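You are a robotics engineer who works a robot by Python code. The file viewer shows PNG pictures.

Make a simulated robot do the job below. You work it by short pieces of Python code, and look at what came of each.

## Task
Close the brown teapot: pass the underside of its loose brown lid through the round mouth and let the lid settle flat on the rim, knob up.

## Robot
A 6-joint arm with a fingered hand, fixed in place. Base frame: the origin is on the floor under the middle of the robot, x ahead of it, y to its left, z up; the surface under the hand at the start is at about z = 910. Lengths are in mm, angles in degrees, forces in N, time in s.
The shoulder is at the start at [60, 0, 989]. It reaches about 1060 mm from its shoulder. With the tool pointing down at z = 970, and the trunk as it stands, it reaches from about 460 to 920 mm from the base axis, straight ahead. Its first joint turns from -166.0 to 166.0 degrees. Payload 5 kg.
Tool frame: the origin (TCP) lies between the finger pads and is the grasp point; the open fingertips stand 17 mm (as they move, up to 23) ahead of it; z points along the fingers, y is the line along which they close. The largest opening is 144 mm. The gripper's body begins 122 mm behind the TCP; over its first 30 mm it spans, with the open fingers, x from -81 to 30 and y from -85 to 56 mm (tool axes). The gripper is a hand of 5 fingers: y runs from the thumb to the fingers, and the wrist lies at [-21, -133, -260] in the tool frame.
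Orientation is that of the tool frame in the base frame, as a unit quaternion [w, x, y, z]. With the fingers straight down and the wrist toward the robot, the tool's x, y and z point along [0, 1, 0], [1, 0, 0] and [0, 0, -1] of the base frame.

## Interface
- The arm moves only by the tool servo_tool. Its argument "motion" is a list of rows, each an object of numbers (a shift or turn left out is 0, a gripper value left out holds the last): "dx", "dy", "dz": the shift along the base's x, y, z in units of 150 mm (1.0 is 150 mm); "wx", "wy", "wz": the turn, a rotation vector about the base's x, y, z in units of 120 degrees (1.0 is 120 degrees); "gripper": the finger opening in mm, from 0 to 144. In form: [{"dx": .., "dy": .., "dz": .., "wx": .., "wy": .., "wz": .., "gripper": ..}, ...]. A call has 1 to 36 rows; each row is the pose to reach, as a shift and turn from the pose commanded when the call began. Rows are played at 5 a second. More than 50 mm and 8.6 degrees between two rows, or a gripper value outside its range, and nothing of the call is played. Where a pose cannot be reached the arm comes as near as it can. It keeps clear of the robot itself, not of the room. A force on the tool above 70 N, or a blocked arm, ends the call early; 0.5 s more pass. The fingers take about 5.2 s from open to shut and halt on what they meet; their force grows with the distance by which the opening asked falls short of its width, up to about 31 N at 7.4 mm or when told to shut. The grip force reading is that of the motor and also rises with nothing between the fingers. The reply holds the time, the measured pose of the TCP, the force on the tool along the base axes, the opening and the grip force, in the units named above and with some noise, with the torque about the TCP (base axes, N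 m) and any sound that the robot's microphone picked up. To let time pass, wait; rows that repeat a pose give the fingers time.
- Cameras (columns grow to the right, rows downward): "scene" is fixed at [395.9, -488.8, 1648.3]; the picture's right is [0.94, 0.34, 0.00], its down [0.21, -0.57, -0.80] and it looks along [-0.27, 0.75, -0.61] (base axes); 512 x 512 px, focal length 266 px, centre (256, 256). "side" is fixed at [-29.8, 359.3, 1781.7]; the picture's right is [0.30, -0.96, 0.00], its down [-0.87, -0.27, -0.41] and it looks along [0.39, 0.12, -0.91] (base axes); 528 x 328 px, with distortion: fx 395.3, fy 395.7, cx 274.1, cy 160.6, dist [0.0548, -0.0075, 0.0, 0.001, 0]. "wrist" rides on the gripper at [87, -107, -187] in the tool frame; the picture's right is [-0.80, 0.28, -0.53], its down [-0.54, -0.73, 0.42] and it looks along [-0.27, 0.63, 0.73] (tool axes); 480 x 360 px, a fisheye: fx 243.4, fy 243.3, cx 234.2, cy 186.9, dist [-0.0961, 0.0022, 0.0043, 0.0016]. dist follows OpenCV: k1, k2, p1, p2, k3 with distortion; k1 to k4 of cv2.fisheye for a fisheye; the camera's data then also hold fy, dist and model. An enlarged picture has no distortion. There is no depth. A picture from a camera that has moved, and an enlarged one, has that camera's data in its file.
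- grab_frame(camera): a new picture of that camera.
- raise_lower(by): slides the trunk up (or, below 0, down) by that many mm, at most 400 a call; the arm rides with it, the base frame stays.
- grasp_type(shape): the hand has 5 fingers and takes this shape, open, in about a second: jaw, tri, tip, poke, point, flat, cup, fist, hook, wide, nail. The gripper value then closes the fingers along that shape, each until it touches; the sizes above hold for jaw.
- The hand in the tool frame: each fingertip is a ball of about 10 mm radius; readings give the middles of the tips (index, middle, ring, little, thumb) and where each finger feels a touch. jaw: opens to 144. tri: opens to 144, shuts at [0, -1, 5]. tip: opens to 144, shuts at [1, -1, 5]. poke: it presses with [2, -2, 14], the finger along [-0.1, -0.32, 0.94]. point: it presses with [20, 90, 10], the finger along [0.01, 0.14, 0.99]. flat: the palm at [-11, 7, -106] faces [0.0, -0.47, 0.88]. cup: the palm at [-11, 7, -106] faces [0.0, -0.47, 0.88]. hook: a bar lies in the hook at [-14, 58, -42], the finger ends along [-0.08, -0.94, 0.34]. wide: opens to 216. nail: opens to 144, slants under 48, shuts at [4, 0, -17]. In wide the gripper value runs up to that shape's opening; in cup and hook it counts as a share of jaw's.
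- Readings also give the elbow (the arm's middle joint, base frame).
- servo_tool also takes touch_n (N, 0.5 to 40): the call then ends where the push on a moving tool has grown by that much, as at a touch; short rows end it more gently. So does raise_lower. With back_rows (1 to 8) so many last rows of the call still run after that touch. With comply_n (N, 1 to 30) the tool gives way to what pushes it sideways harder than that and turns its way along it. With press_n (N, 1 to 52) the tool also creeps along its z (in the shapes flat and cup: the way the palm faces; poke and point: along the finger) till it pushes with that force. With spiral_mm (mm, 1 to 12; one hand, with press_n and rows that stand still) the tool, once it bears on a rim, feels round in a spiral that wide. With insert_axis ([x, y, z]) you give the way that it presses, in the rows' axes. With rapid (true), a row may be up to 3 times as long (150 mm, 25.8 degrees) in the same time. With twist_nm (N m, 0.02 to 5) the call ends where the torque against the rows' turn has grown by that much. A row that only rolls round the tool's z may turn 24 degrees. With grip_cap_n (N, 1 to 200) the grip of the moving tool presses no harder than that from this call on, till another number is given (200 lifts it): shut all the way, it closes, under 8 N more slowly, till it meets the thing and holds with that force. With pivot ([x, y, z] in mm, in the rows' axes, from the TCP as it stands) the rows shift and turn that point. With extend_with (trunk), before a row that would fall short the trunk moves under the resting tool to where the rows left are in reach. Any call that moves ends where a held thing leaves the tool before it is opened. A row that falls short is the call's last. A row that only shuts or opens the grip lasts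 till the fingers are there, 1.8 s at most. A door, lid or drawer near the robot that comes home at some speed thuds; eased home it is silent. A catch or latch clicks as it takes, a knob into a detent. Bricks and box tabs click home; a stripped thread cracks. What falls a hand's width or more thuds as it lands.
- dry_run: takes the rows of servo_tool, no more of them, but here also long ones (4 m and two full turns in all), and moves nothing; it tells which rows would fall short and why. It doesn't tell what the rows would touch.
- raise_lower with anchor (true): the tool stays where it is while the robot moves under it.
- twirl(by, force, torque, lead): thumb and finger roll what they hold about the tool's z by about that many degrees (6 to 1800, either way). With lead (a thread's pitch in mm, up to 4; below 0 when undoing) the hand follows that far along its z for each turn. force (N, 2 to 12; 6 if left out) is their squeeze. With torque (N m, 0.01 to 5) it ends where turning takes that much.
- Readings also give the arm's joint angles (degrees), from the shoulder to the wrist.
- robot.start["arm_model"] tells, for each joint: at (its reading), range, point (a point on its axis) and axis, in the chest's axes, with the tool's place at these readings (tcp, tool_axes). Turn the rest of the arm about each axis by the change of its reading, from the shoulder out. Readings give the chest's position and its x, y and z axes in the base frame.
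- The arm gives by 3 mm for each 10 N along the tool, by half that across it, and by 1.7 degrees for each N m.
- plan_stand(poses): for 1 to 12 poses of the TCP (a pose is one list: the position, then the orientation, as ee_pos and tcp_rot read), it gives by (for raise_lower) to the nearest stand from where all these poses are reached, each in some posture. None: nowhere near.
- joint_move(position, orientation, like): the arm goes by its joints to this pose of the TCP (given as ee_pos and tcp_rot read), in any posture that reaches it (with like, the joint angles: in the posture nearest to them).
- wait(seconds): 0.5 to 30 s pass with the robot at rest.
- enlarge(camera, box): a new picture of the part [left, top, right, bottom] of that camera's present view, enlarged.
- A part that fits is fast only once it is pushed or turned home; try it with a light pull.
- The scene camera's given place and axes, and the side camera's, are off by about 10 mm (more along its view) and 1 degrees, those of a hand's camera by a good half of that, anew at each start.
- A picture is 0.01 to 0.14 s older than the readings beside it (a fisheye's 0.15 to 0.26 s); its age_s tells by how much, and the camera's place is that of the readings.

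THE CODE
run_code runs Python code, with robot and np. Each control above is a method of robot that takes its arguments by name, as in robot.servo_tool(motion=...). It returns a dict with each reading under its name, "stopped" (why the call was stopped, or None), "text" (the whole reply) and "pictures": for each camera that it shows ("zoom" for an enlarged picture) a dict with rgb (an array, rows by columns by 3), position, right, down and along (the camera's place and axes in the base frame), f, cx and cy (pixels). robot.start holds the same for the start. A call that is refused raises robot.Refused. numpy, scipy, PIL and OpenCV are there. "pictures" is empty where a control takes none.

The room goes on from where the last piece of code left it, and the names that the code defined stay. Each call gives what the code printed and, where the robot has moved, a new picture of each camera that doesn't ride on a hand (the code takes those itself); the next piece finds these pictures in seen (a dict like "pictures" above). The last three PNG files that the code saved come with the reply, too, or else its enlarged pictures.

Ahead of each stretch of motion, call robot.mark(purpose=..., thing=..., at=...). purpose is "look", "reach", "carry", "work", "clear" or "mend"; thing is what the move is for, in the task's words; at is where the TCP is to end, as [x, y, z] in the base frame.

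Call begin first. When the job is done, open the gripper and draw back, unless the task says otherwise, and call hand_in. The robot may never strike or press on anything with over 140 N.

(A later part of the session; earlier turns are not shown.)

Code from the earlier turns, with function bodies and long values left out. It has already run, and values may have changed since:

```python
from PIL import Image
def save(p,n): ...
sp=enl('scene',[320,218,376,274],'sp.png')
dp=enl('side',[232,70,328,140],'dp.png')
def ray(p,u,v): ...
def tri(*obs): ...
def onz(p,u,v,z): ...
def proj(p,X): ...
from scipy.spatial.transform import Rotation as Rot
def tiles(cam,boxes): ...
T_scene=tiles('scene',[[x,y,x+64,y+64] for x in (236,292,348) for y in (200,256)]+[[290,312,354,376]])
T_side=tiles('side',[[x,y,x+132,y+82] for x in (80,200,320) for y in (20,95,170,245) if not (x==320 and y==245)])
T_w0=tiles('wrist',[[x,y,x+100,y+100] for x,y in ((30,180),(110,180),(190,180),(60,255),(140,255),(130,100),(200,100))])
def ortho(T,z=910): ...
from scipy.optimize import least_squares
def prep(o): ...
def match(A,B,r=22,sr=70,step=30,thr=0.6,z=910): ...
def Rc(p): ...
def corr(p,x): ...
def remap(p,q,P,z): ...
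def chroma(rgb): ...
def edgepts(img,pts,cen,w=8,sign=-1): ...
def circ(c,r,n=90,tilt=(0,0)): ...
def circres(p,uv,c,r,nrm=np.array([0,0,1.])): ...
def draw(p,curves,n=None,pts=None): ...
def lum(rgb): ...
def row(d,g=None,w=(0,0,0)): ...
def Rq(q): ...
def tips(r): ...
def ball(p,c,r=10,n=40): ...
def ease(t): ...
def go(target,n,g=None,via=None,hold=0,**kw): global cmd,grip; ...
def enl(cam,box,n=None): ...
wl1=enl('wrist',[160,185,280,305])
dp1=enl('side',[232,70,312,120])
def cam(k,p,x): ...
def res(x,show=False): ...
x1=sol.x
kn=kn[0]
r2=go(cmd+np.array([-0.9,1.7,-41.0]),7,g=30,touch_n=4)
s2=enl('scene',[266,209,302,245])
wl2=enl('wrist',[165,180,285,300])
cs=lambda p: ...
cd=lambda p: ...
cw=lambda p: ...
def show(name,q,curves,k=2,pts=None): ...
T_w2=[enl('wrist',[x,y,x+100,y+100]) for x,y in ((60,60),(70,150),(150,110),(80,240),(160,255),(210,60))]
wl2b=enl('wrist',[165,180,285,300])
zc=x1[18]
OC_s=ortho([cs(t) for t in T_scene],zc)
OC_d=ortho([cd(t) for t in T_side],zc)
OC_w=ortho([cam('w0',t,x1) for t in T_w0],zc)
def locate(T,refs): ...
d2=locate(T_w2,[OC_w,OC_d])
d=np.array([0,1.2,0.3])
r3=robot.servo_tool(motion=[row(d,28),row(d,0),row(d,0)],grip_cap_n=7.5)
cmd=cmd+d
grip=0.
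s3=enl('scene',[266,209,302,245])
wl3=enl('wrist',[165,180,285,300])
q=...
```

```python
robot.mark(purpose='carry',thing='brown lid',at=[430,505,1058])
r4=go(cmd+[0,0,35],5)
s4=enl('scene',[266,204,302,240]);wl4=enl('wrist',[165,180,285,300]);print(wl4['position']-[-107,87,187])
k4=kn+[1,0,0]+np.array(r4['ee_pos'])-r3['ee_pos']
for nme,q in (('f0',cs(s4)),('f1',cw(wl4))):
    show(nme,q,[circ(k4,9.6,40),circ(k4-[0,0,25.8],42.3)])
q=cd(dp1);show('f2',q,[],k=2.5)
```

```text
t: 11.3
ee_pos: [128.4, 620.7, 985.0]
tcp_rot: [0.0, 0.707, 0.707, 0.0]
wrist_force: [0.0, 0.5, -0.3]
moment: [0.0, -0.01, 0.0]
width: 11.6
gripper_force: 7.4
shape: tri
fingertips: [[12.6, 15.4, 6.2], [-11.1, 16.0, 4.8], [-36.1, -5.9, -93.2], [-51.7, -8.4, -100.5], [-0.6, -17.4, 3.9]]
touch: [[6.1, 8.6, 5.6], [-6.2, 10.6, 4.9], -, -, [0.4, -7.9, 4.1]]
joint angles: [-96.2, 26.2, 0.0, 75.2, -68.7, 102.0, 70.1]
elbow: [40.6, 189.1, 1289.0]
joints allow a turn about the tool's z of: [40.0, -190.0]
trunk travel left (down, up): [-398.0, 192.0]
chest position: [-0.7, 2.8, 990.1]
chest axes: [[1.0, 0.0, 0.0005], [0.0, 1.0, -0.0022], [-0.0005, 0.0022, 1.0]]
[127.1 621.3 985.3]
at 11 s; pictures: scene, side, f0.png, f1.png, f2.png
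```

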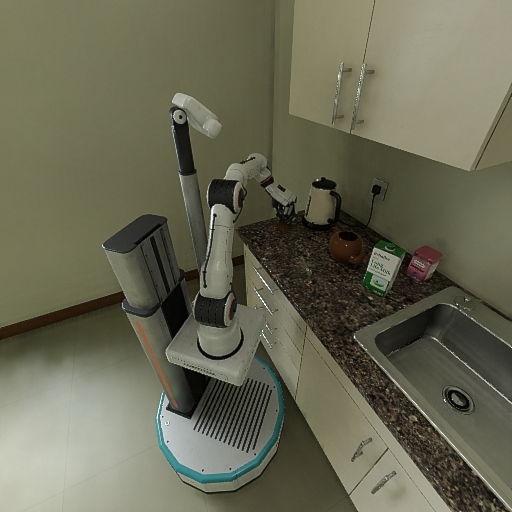

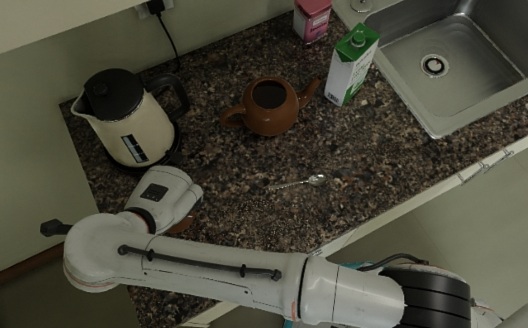

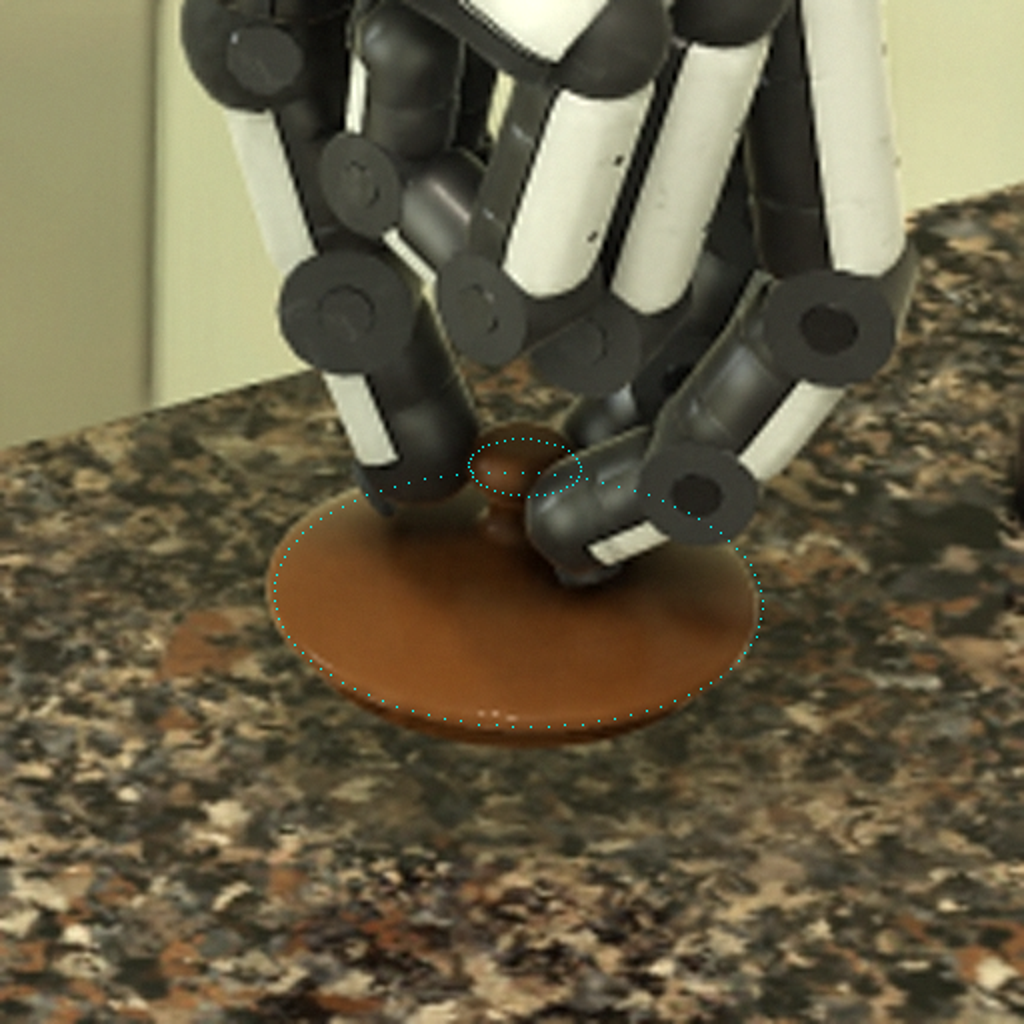

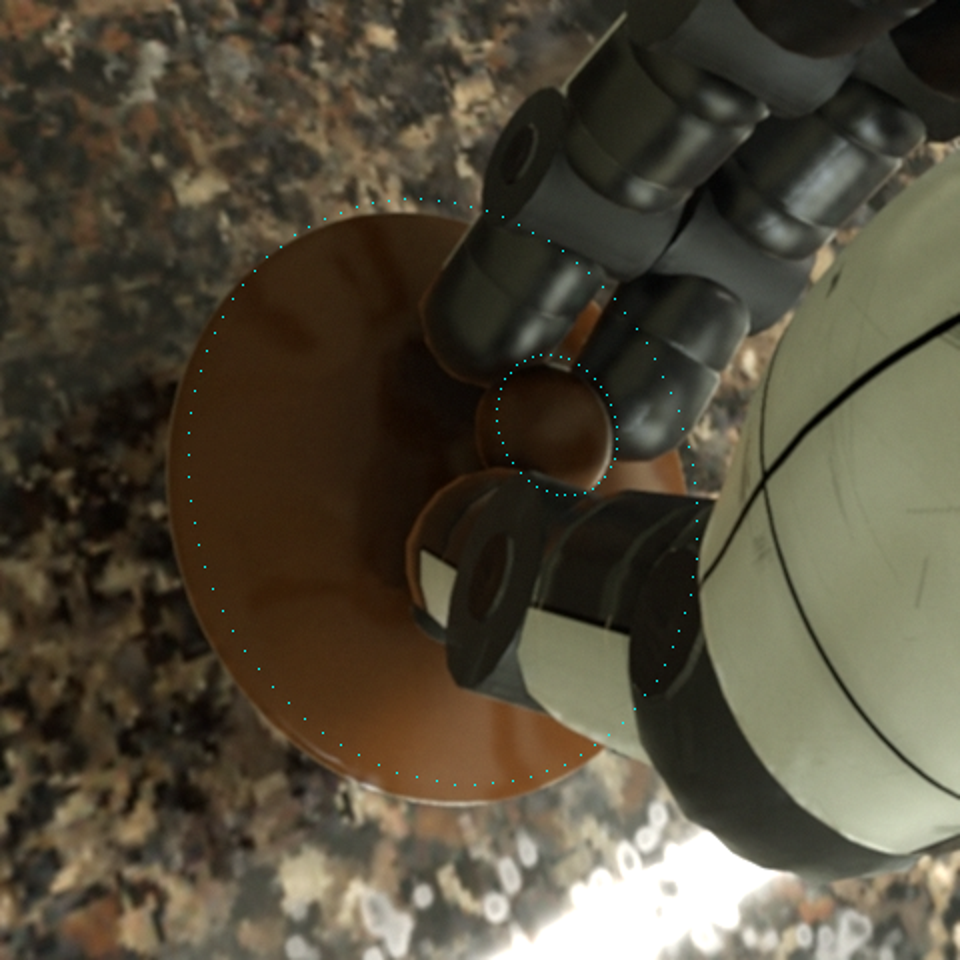

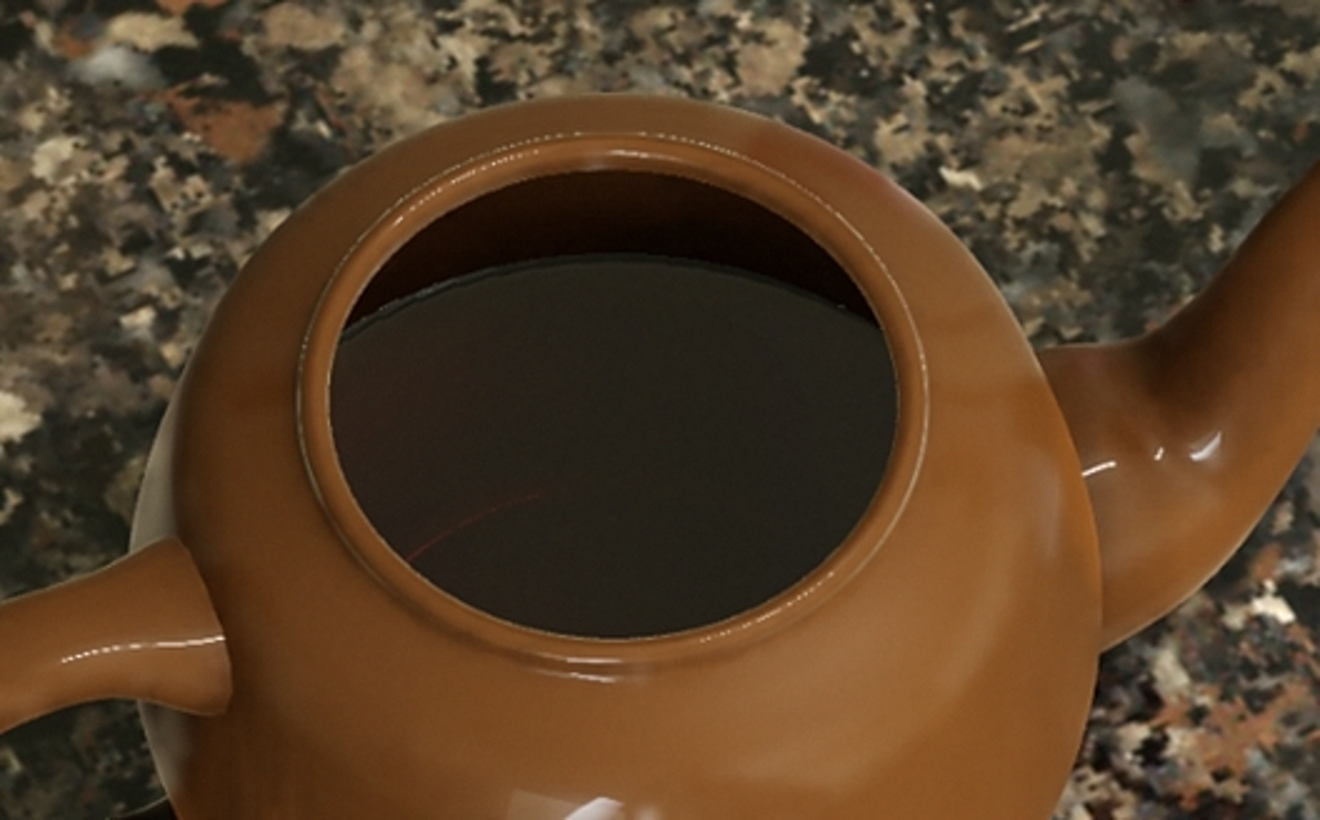

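```python
def rays(p,uv):
    d=p['along']+np.outer((uv[:,0]-p['cx'])/p['f'],p['right'])+np.outer((uv[:,1]-p['cy'])/p['f'],p['down'])
    return d/np.linalg.norm(d,axis=1)[:,None]
def torus_sd(p,uv,c,R,tilt=(0,0)):
    P=circ(c,R,1440,tilt)-p['position'];d=rays(p,uv)
    D=np.sqrt(np.maximum((P*P).sum(1)[None]-(d@P.T)**2,0)).min(1)
    nrm=Rot.from_rotvec(np.radians([tilt[0],tilt[1],0])).apply([0,0,1.])
    return D*np.sign(circres(p,uv,np.array(c),R,nrm))
sp4=enl('scene',[330,220,366,256]);dp4=enl('side',[232,70,312,120])
m0=tri((cs(sp),259,166),(cd(dp),213,114))[0]+[-.4,-.3,1.6];print(m0)
obs=[]
for q in (cs(sp4),cd(dp4)):
    P=circ(m0,38.1,120);e=edgepts(lum(q['rgb']),proj(q,P),proj(q,m0),w=6,sign=1)
    v=(q['position']-m0)[:2];v/=np.linalg.norm(v);obs.append((q,e[((P-m0)[:,:2]@v)>-5]))
far=np.array([[610,132],[700,141],[790,178],[860,240],[910,320],[928,390],[520,144],[440,178],[370,234],[320,305],[297,390]])/2.5
def f(x): return np.concatenate([torus_sd(q,e,x[:3],x[3])+x[4] for q,e in obs]+[2*(torus_sd(cd(dp1),far,x[:3],x[3])-x[4])])
s=least_squares(f,np.r_[m0-[0,0,1.5],40.3,2.2],loss='cauchy',f_scale=.3,diff_step=1e-5);rim=s.x;print('rim',rim.round(2),np.median(abs(s.fun)))
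def nrm(t): return Rot.from_rotvec(np.radians([t[0],t[1],0])).apply([0,0,1.])
def fitlid(q,c,tilt=(0,0),R=42.3,w=12,mask=None):
    x=np.r_[c,tilt]
    for it in range(3):
        e=edgepts(chroma(q['rgb']),proj(q,circ(x[:3],R,150,x[3:])),proj(q,x[:3]),w=w if it==0 else 5)
        if mask: e=e[mask(e)]
        x=least_squares(lambda x:circres(q,e,x[:3],R,nrm(x[3:])),x,loss='cauchy',f_scale=.2).x
    return x,e
mw=lambda e:(e[:,0]<230)|((e[:,1]>378)&(e[:,0]<295))
for n_,q,c,m in (('w2',cw(wl2),kn,mw),('w3',cw(wl3),kn,mw),('w4',cw(wl4),k4,mw),('s2',cs(s2),kn,lambda e:(e[:,1]>295)|(e[:,0]<155)),('s4',cs(s4),k4,lambda e:(e[:,1]>275)|(e[:,0]<172))):
    x,e=fitlid(q,c-[0,0,25.8],mask=m);print(n_,x.round(1))
show('f0',obs[0][0],[circ(rim[:3],rim[3]),circ(rim[:3],rim[3]+rim[4])],pts=obs[0][1])
```

```text
[ 431.8  505.6 1025.8]
rim [ 431.94  505.67 1024.92   40.44    2.09] 0.09121629741071069
w2 [126.3 622.  916.7  -0.3  -0.9]
w3 [128.7 622.7 917.8  -0.3  -0.2]
w4 [127.5 622.  954.5  -1.3   0.7]
s2 [125.4 633.  913.8   8.1   1.6]
s4 [126.2 633.4 948.2   7.2   3.1]
at 11 s; pictures: f0.png
```

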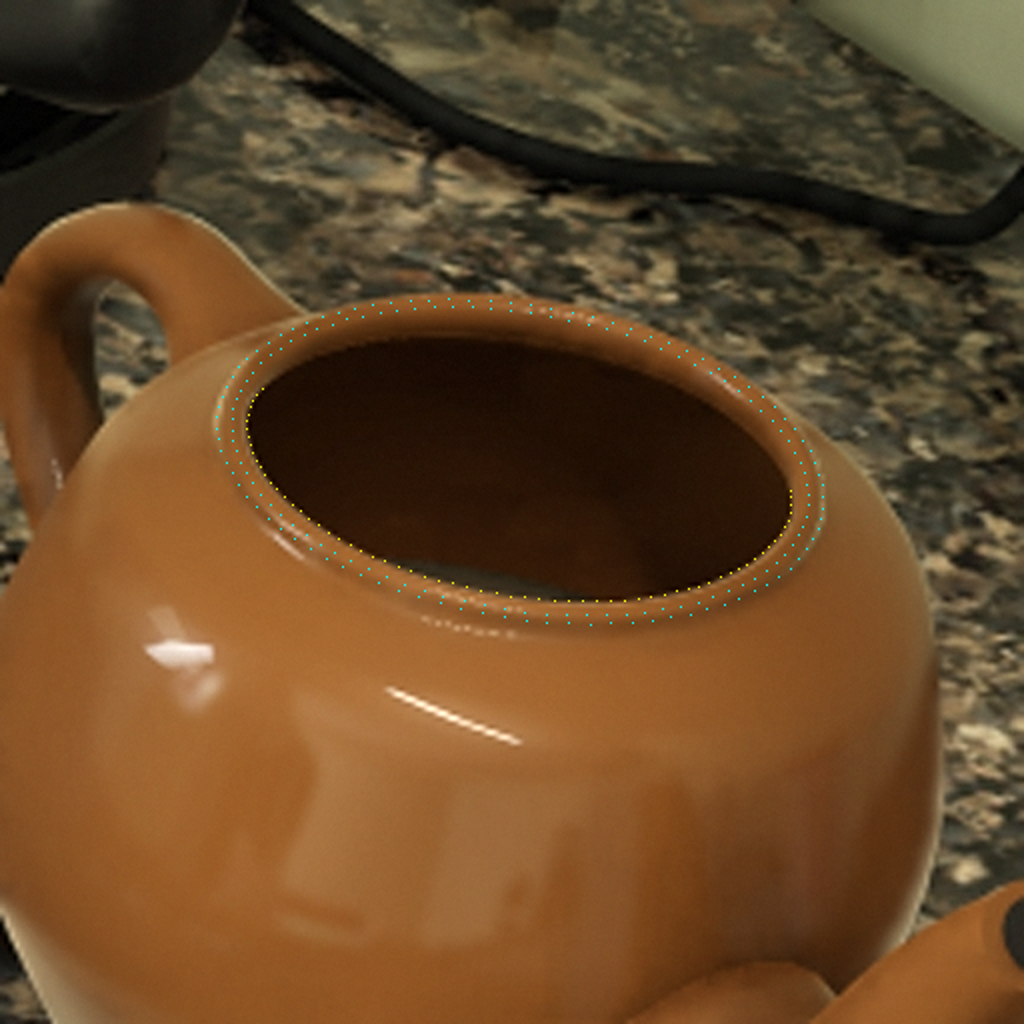

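```python
def plan(target,n,g=None,via=None,w=(0,0,0)):
    rows=[];ctrl=[cmd]+[np.array(v,float) for v in (via or [])]+[np.array(target,float)]
    for i in range(1,n+1):
        s=ease(i/n);P=ctrl
        while len(P)>1: P=[a+(b-a)*s for a,b in zip(P[:-1],P[1:])]
        rows.append(row(P[0]-cmd,None if g is None else grip+(g-grip)*i/n,np.array(w)*s))
    return rows
tgt=np.array([430.7,505.5,1081.])
rows=plan(tgt,18,via=[[135,620,1095],[300,555,1100]],w=(1.0,-1.3,0))
dr=robot.dry_run(motion=rows)['text'];print(dr)
assert 'every row is in reach' in dr
robot.mark(purpose='carry',thing='brown lid',at=[431,505,1058])
r5=robot.servo_tool(motion=rows);cmd=tgt;print(r5['text'])
s5=enl('scene',[328,210,372,254]);wl5=enl('wrist',[150,175,290,315]);d5=enl('side',[222,55,322,130]);print(wl5['position']-Rq(r5['tcp_rot'])@[87,-107,-187])
L5=np.array(r5['ee_pos'])+[1.2,1.2,-30]
for nme,q in (('f0',cs(s5)),('f1',cw(wl5)),('f2',cd(d5))):
    show(nme,q,[circ(L5,42.3),circ(rim[:3],42.5,40)])
```

```text
every row is in reach
fingertips at the last pose, as now bent (base frame): [[445.0, 515.0, 1076.0], [446.0, 491.0, 1077.0], [422.0, 466.0, 1174.0], [419.0, 449.0, 1181.0], [413.0, 503.0, 1077.0]]
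t: 16.0
ee_pos: [430.0, 504.4, 1080.1]
tcp_rot: [0.003, 0.708, 0.706, 0.013]
wrist_force: [-0.7, -0.1, -0.6]
moment: [-0.02, 0.03, 0.03]
width: 11.5
gripper_force: 7.7
shape: tri
fingertips: [[12.6, 15.4, 6.2], [-13.4, 14.5, 5.8], [-36.1, -5.9, -93.2], [-51.7, -8.4, -100.5], [-0.6, -17.4, 3.9]]
touch: [[6.4, 8.8, 5.1], [-6.6, 10.0, 5.6], -, -, [0.3, -7.8, 3.7]]
joint angles: [-64.3, 12.8, 0.0, 80.9, -60.1, 83.8, 48.0]
elbow: [108.3, 105.8, 1328.0]
joints allow a turn about the tool's z of: [60.0, -150.0]
trunk travel left (down, up): [-398.0, 192.0]
chest position: [0.1, 2.3, 990.1]
chest axes: [[1.0, 0.0, -0.0003], [0.0, 1.0, -0.0017], [0.0003, 0.0017, 1.0]]
[ 428.67497695  501.92781199 1081.35238879]
at 16 s; pictures: scene, side, f0.png, f1.png, f2.png
```

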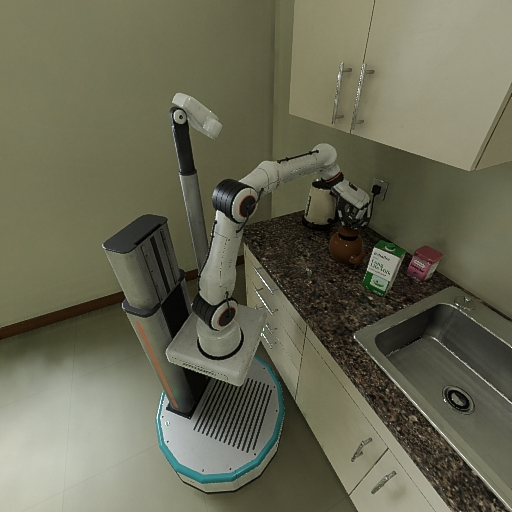

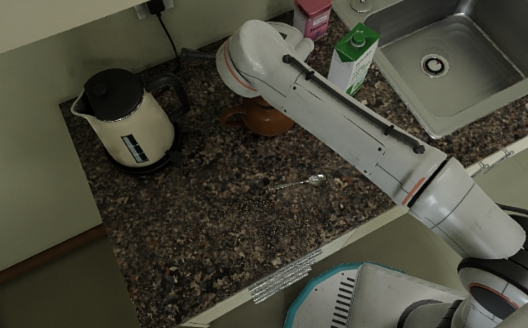

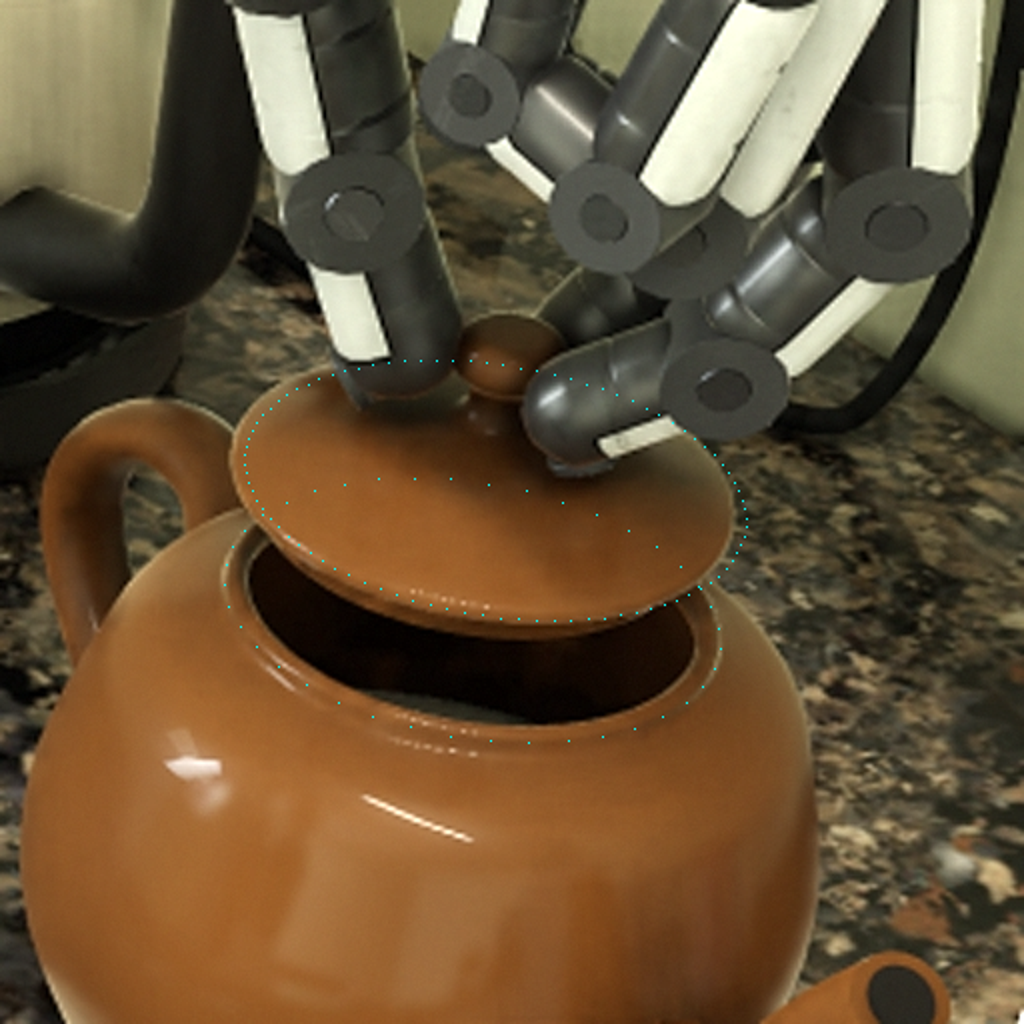

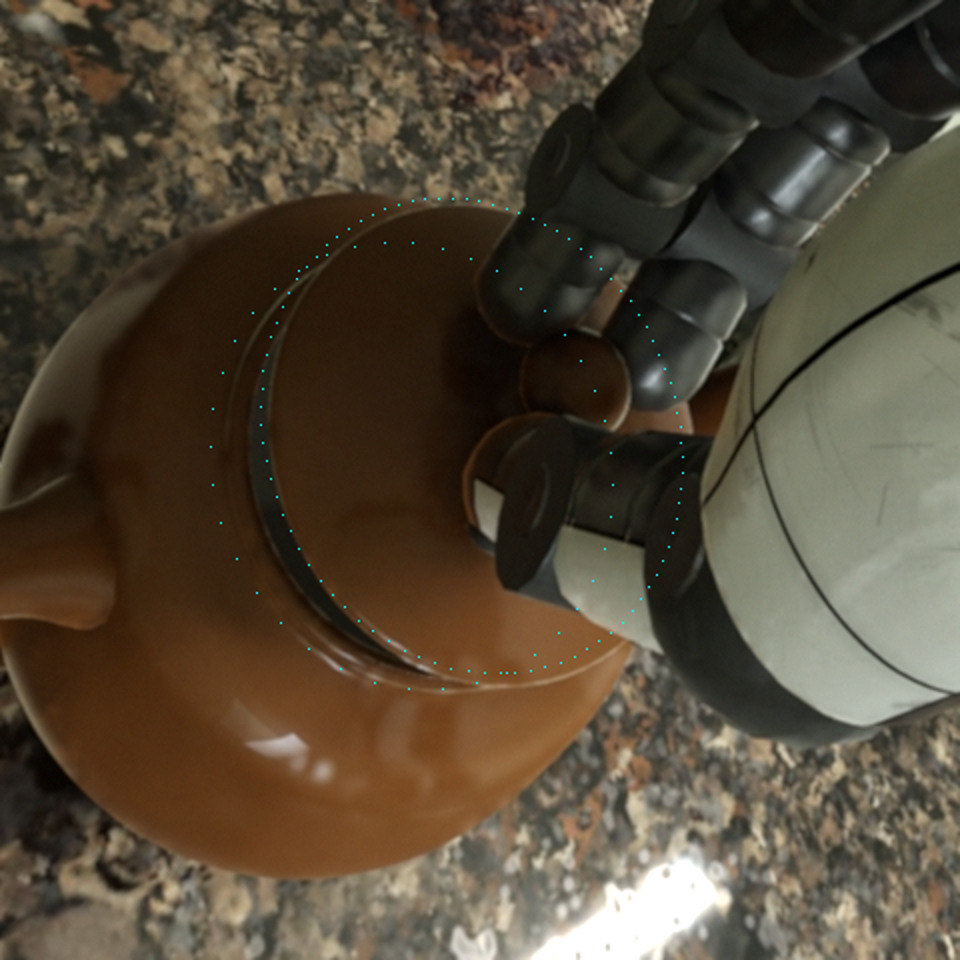

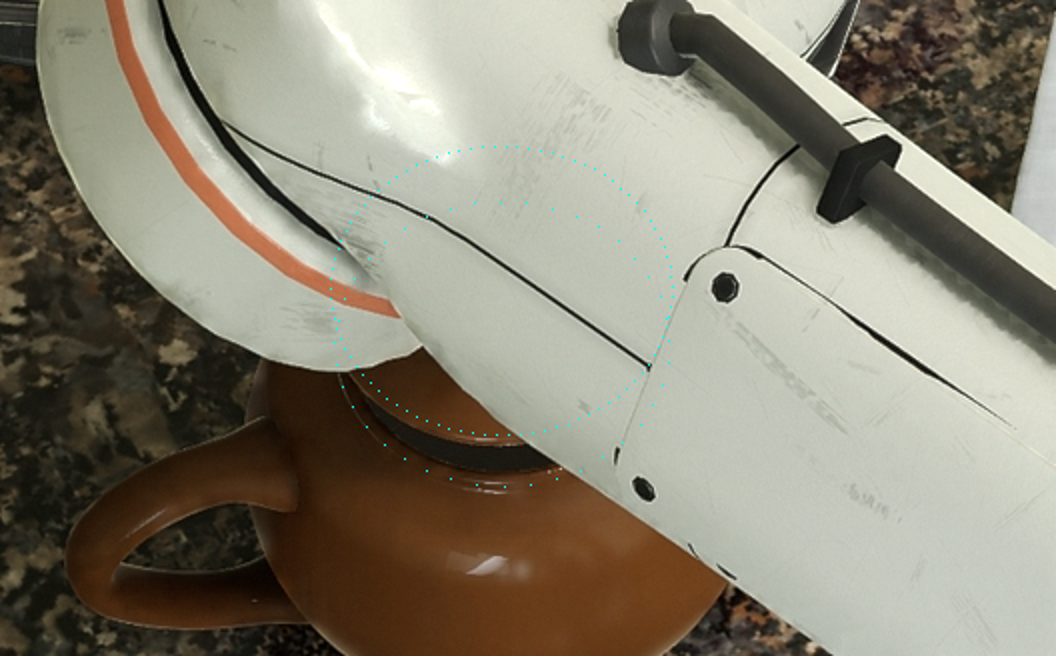

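```python
T_w5=[enl('wrist',[x,y,x+100,y+100]) for x,y in ((80,110),(80,180),(160,110),(110,255),(190,258))]
d5w=locate(T_w5,[OC_w,OC_d,OC_s])
qw=corr(cw(wl5),d5w);qs=cs(s5);qd=cd(d5)
print('knob',tri((qs,511/2,356/2),(qw,576/2,381/2)))
Pw=np.array([[510,211],[460,203],[400,212],[350,243],[315,283],[285,340],[270,400],[270,450],[280,505],[305,565],[345,617],[400,660],[455,681],[505,686],[560,677],[610,653],[692,428]])/2
Ps=np.array([[231,455],[243,412],[275,383],[315,367],[245,502],[285,543],[340,577],[420,606],[500,620],[580,622],[650,608],[705,577],[733,530],[728,485],[700,446]])/2
Pd=np.array([[370,392],[410,422],[460,439],[505,441]])/2
def f(x): return np.concatenate([torus_sd(q,e,x[:3],x[5],x[3:5])-0.7 for q,e in ((qw,Pw),(qs,Ps))])
s=least_squares(f,np.r_[L5,0.1,0.1,41.8],loss='cauchy',f_scale=.3);print('lid',s.x.round(2),np.abs(s.fun).mean());lid5=s.x
print('offset to rim',(rim[:2]-lid5[:2]).round(2))
for nme,q in (('f0',qs),('f1',qw),('f2',qd)):
    show(nme,q,[circ(lid5[:3],42.4,90,lid5[3:5]),circ(rim[:3],42.5,40),circ(rim[:3],38.35,40)]+([circ(lid5[:3]-[0,0,8.5],36.5,40)] if nme=='f0' else []))
```

```text
424 391
471 442
300 289
pose fix [-2.59 -0.83 -0.91 -0.05 -0.04  0.02] base shift [-0.71  2.76 -0.34] rms 0.13
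knob (array([ 429.5,  506.4, 1076.4]), [0.5, 0.5])
lid [ 428.99  506.72 1050.09    0.89    0.54   42.05] 0.30709415845238164
offset to rim [ 2.95 -1.06]
at 16 s; pictures: f0.png, f1.png, f2.png
```

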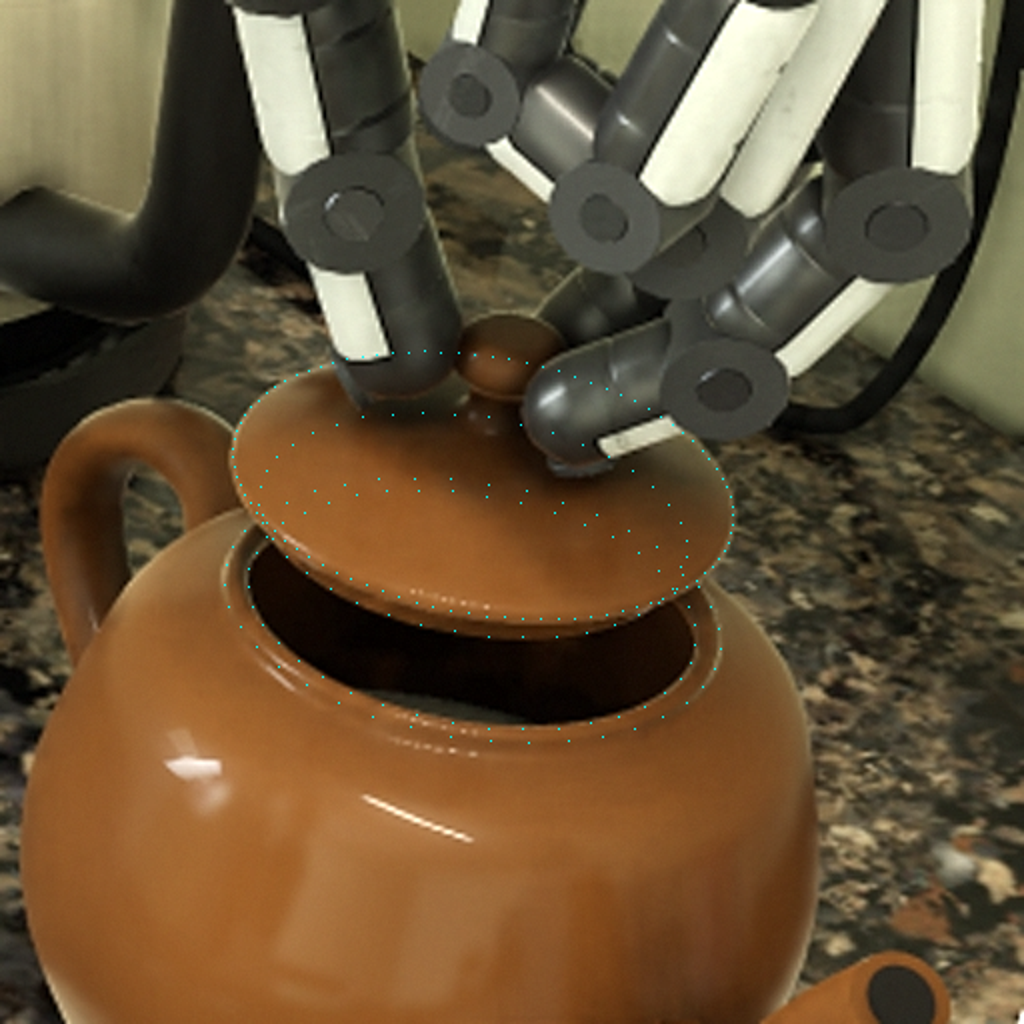

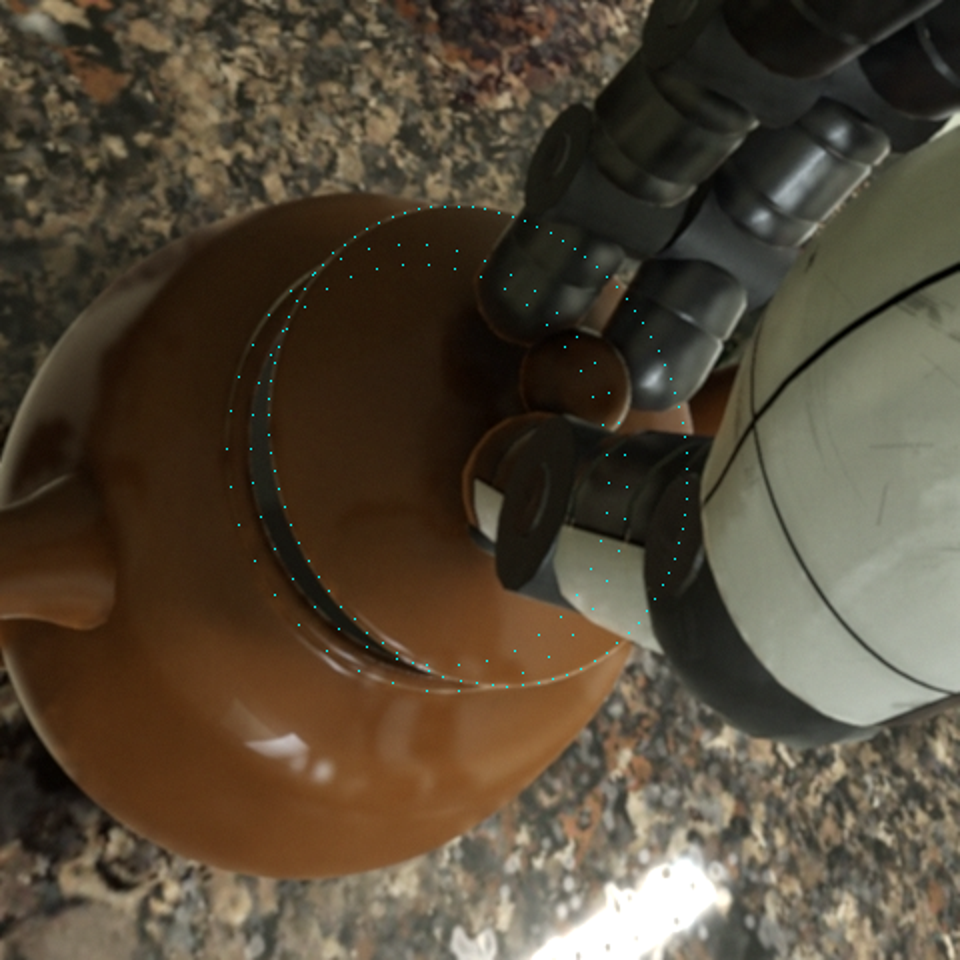

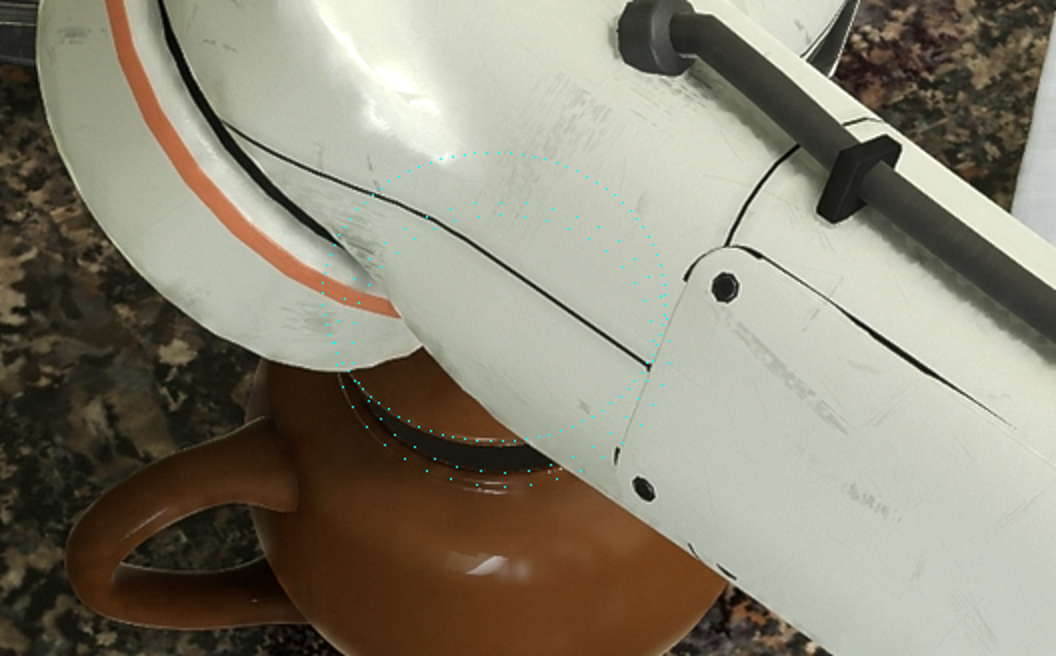

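```python
robot.mark(purpose='carry',thing='brown lid',at=[433,503.5,1058])
off=np.array([2.9,-1.0]);zs=[2,5,8,10.5,12.5,14,15.5,17,18.3,19.5,20.5,21.5,22.3,23.0,23.7,24.4]
rows=[row([*(off*min(1,z/8)),-z]) for z in zs]
r6=robot.servo_tool(motion=rows,touch_n=2.0);print(r6['text'])
s6=enl('scene',[328,214,372,258]);wl6=enl('wrist',[150,175,290,315]);d6=enl('side',[222,55,322,130])
seat=np.r_[rim[:2],1028.2]
for nme,q in (('f0',cs(s6)),('f1',cw(wl6)),('f2',cd(d6))):
    show(nme,q,[circ(seat,42.4,40),circ(seat+[0,0,26],9.6,20)])
```

```text
t: 20.1
ee_pos: [432.4, 502.1, 1057.6]
tcp_rot: [0.003, 0.708, 0.706, 0.013]
wrist_force: [-0.2, 0.2, 0.4]
moment: [0.02, 0.0, 0.02]
width: 11.7
gripper_force: 7.7
shape: tri
fingertips: [[11.7, 14.4, 5.7], [-13.4, 14.5, 5.8], [-36.1, -5.9, -93.2], [-51.7, -8.4, -100.5], [-0.6, -17.4, 3.9]]
touch: [[6.4, 8.7, 5.0], [-6.5, 10.0, 5.2], -, -, [-0.7, -8.3, 3.5]]
joint angles: [-63.9, 12.7, 0.0, 84.1, -59.5, 80.3, 51.0]
elbow: [114.2, 102.8, 1326.1]
joints allow a turn about the tool's z of: [60.0, -160.0]
trunk travel left (down, up): [-398.0, 192.0]
chest position: [0.8, 2.4, 988.9]
chest axes: [[1.0, 0.0, -0.0004], [0.0, 1.0, -0.0017], [0.0004, 0.0017, 1.0]]
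stopped in row 16: the force on the tool changed by as much as was asked; the commanded pose now lies on the row's line, as far along as the tool got
at 20 s; pictures: scene, side, f0.png, f1.png, f2.png
```

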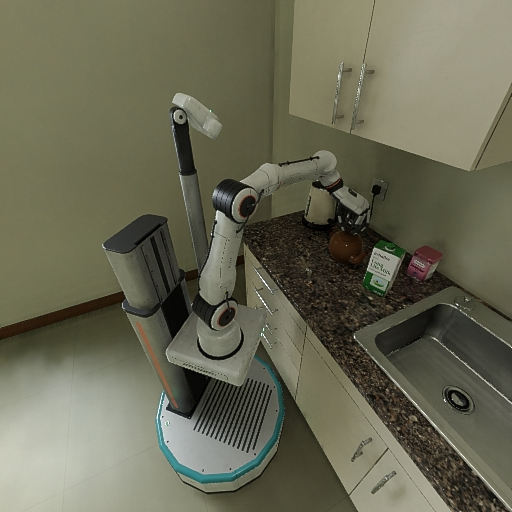

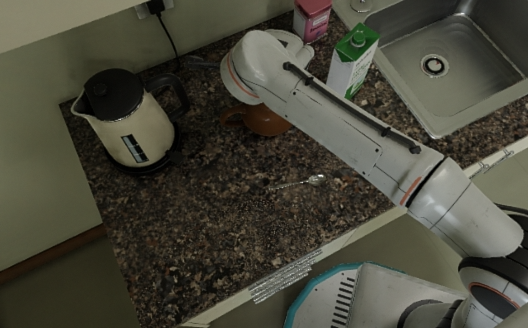

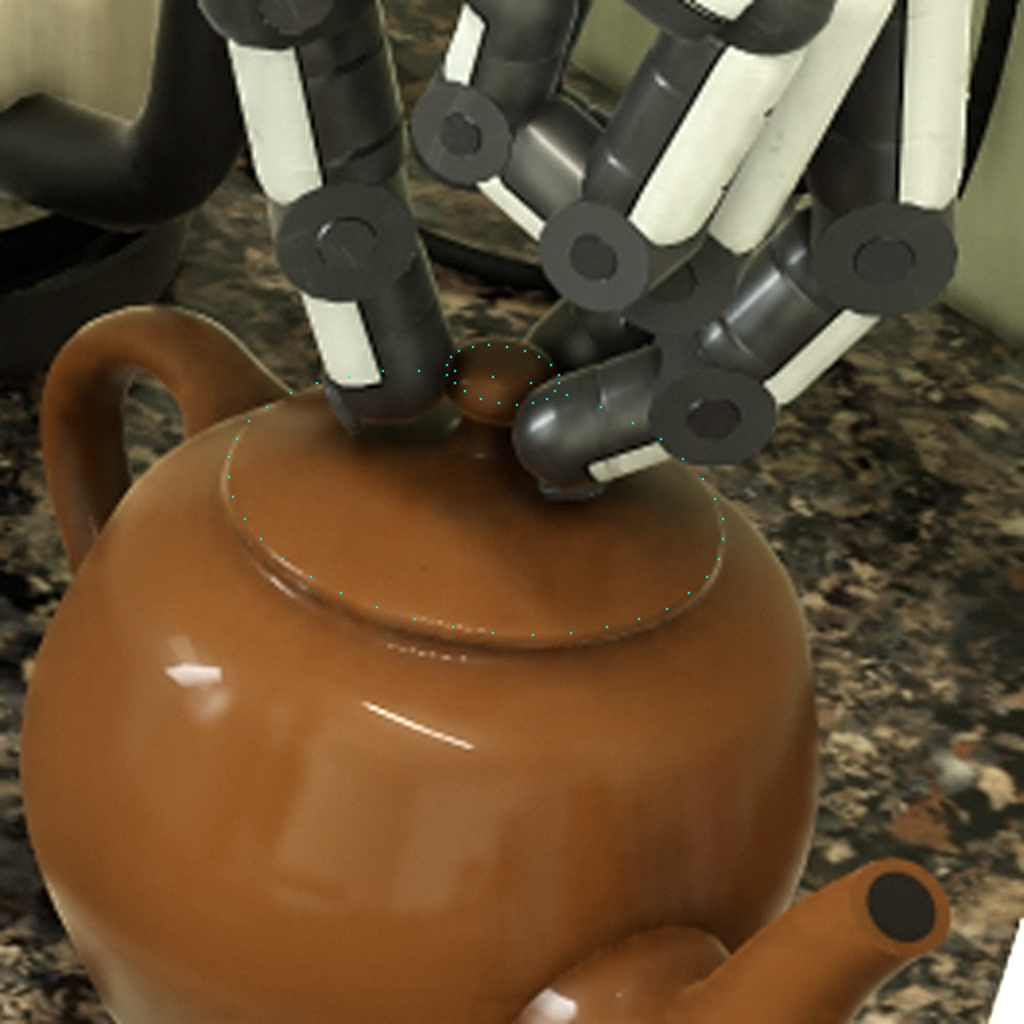

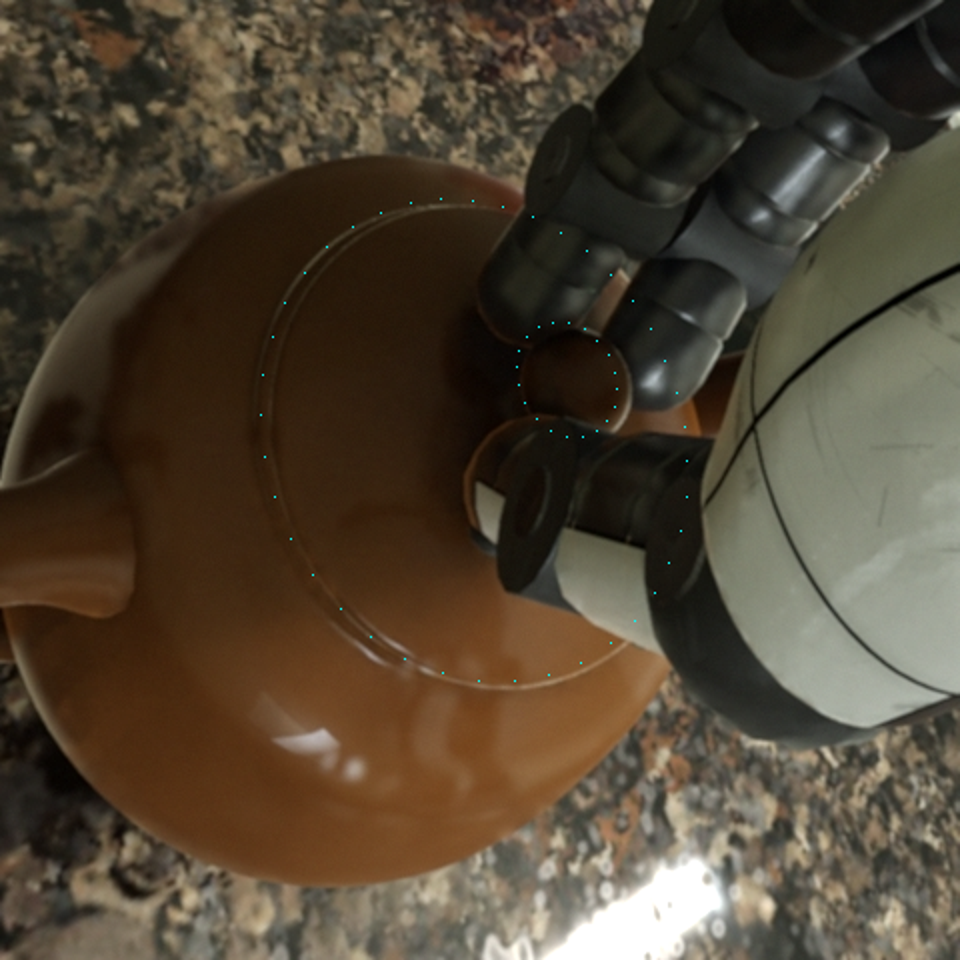

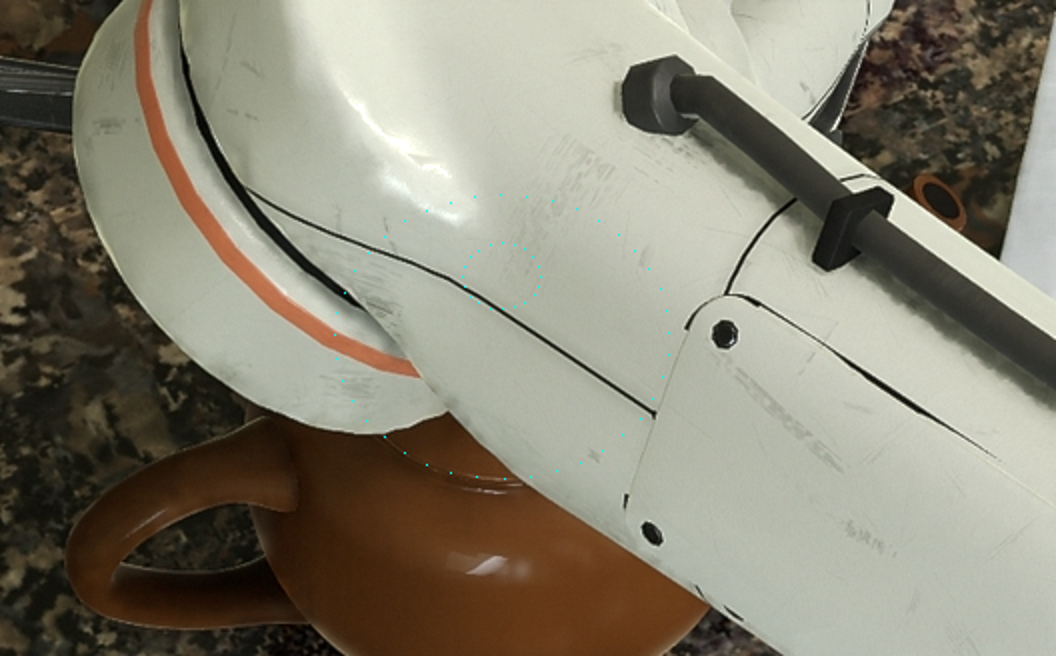

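```python
cmd=np.array([433.6,504.5,1058.]);tgt=np.array([325.,415.,1135.])
robot.mark(purpose='clear',thing='brown lid',at=tgt.tolist())
grip=34.
rows=[row([0,0,0],34)]+plan(tgt,12,g=90,via=[[433.6,504.5,1105],[425,497,1112]])
dr=robot.dry_run(motion=rows)['text'];assert 'every row is in reach' in dr,dr
r7=robot.servo_tool(motion=rows);print(r7['text'])
s7=enl('scene',[320,218,376,274]);d7=enl('side',[212,55,332,140]);w7=robot.grab_frame(camera='wrist')['pictures']['wrist']
show('f0',cs(s7),[]);show('f2',cd(d7),[]);show('f1',w7,[])
```

```text
t: 24.3
ee_pos: [324.8, 412.7, 1134.7]
tcp_rot: [0.003, 0.708, 0.706, 0.016]
wrist_force: [-0.2, -0.1, 1.1]
moment: [0.01, 0.01, 0.03]
width: 89.2
gripper_force: 0.1
shape: tri
fingertips: [[12.1, 56.2, 6.2], [-12.2, 55.7, 5.1], [-35.2, -9.9, -78.7], [-50.3, -11.6, -87.3], [-0.8, -55.8, 3.7]]
joint angles: [-72.1, -7.2, 0.0, 96.1, -65.3, 94.6, 47.4]
elbow: [56.1, -6.7, 1349.3]
joints allow a turn about the tool's z of: [60.0, -160.0]
trunk travel left (down, up): [-398.0, 192.0]
chest position: [0.4, 2.0, 988.9]
chest axes: [[1.0, 0.0, 0.0], [0.0, 1.0, -0.0013], [0.0, 0.0013, 1.0]]
at 24 s; pictures: scene, side, f0.png, f2.png, f1.png
```

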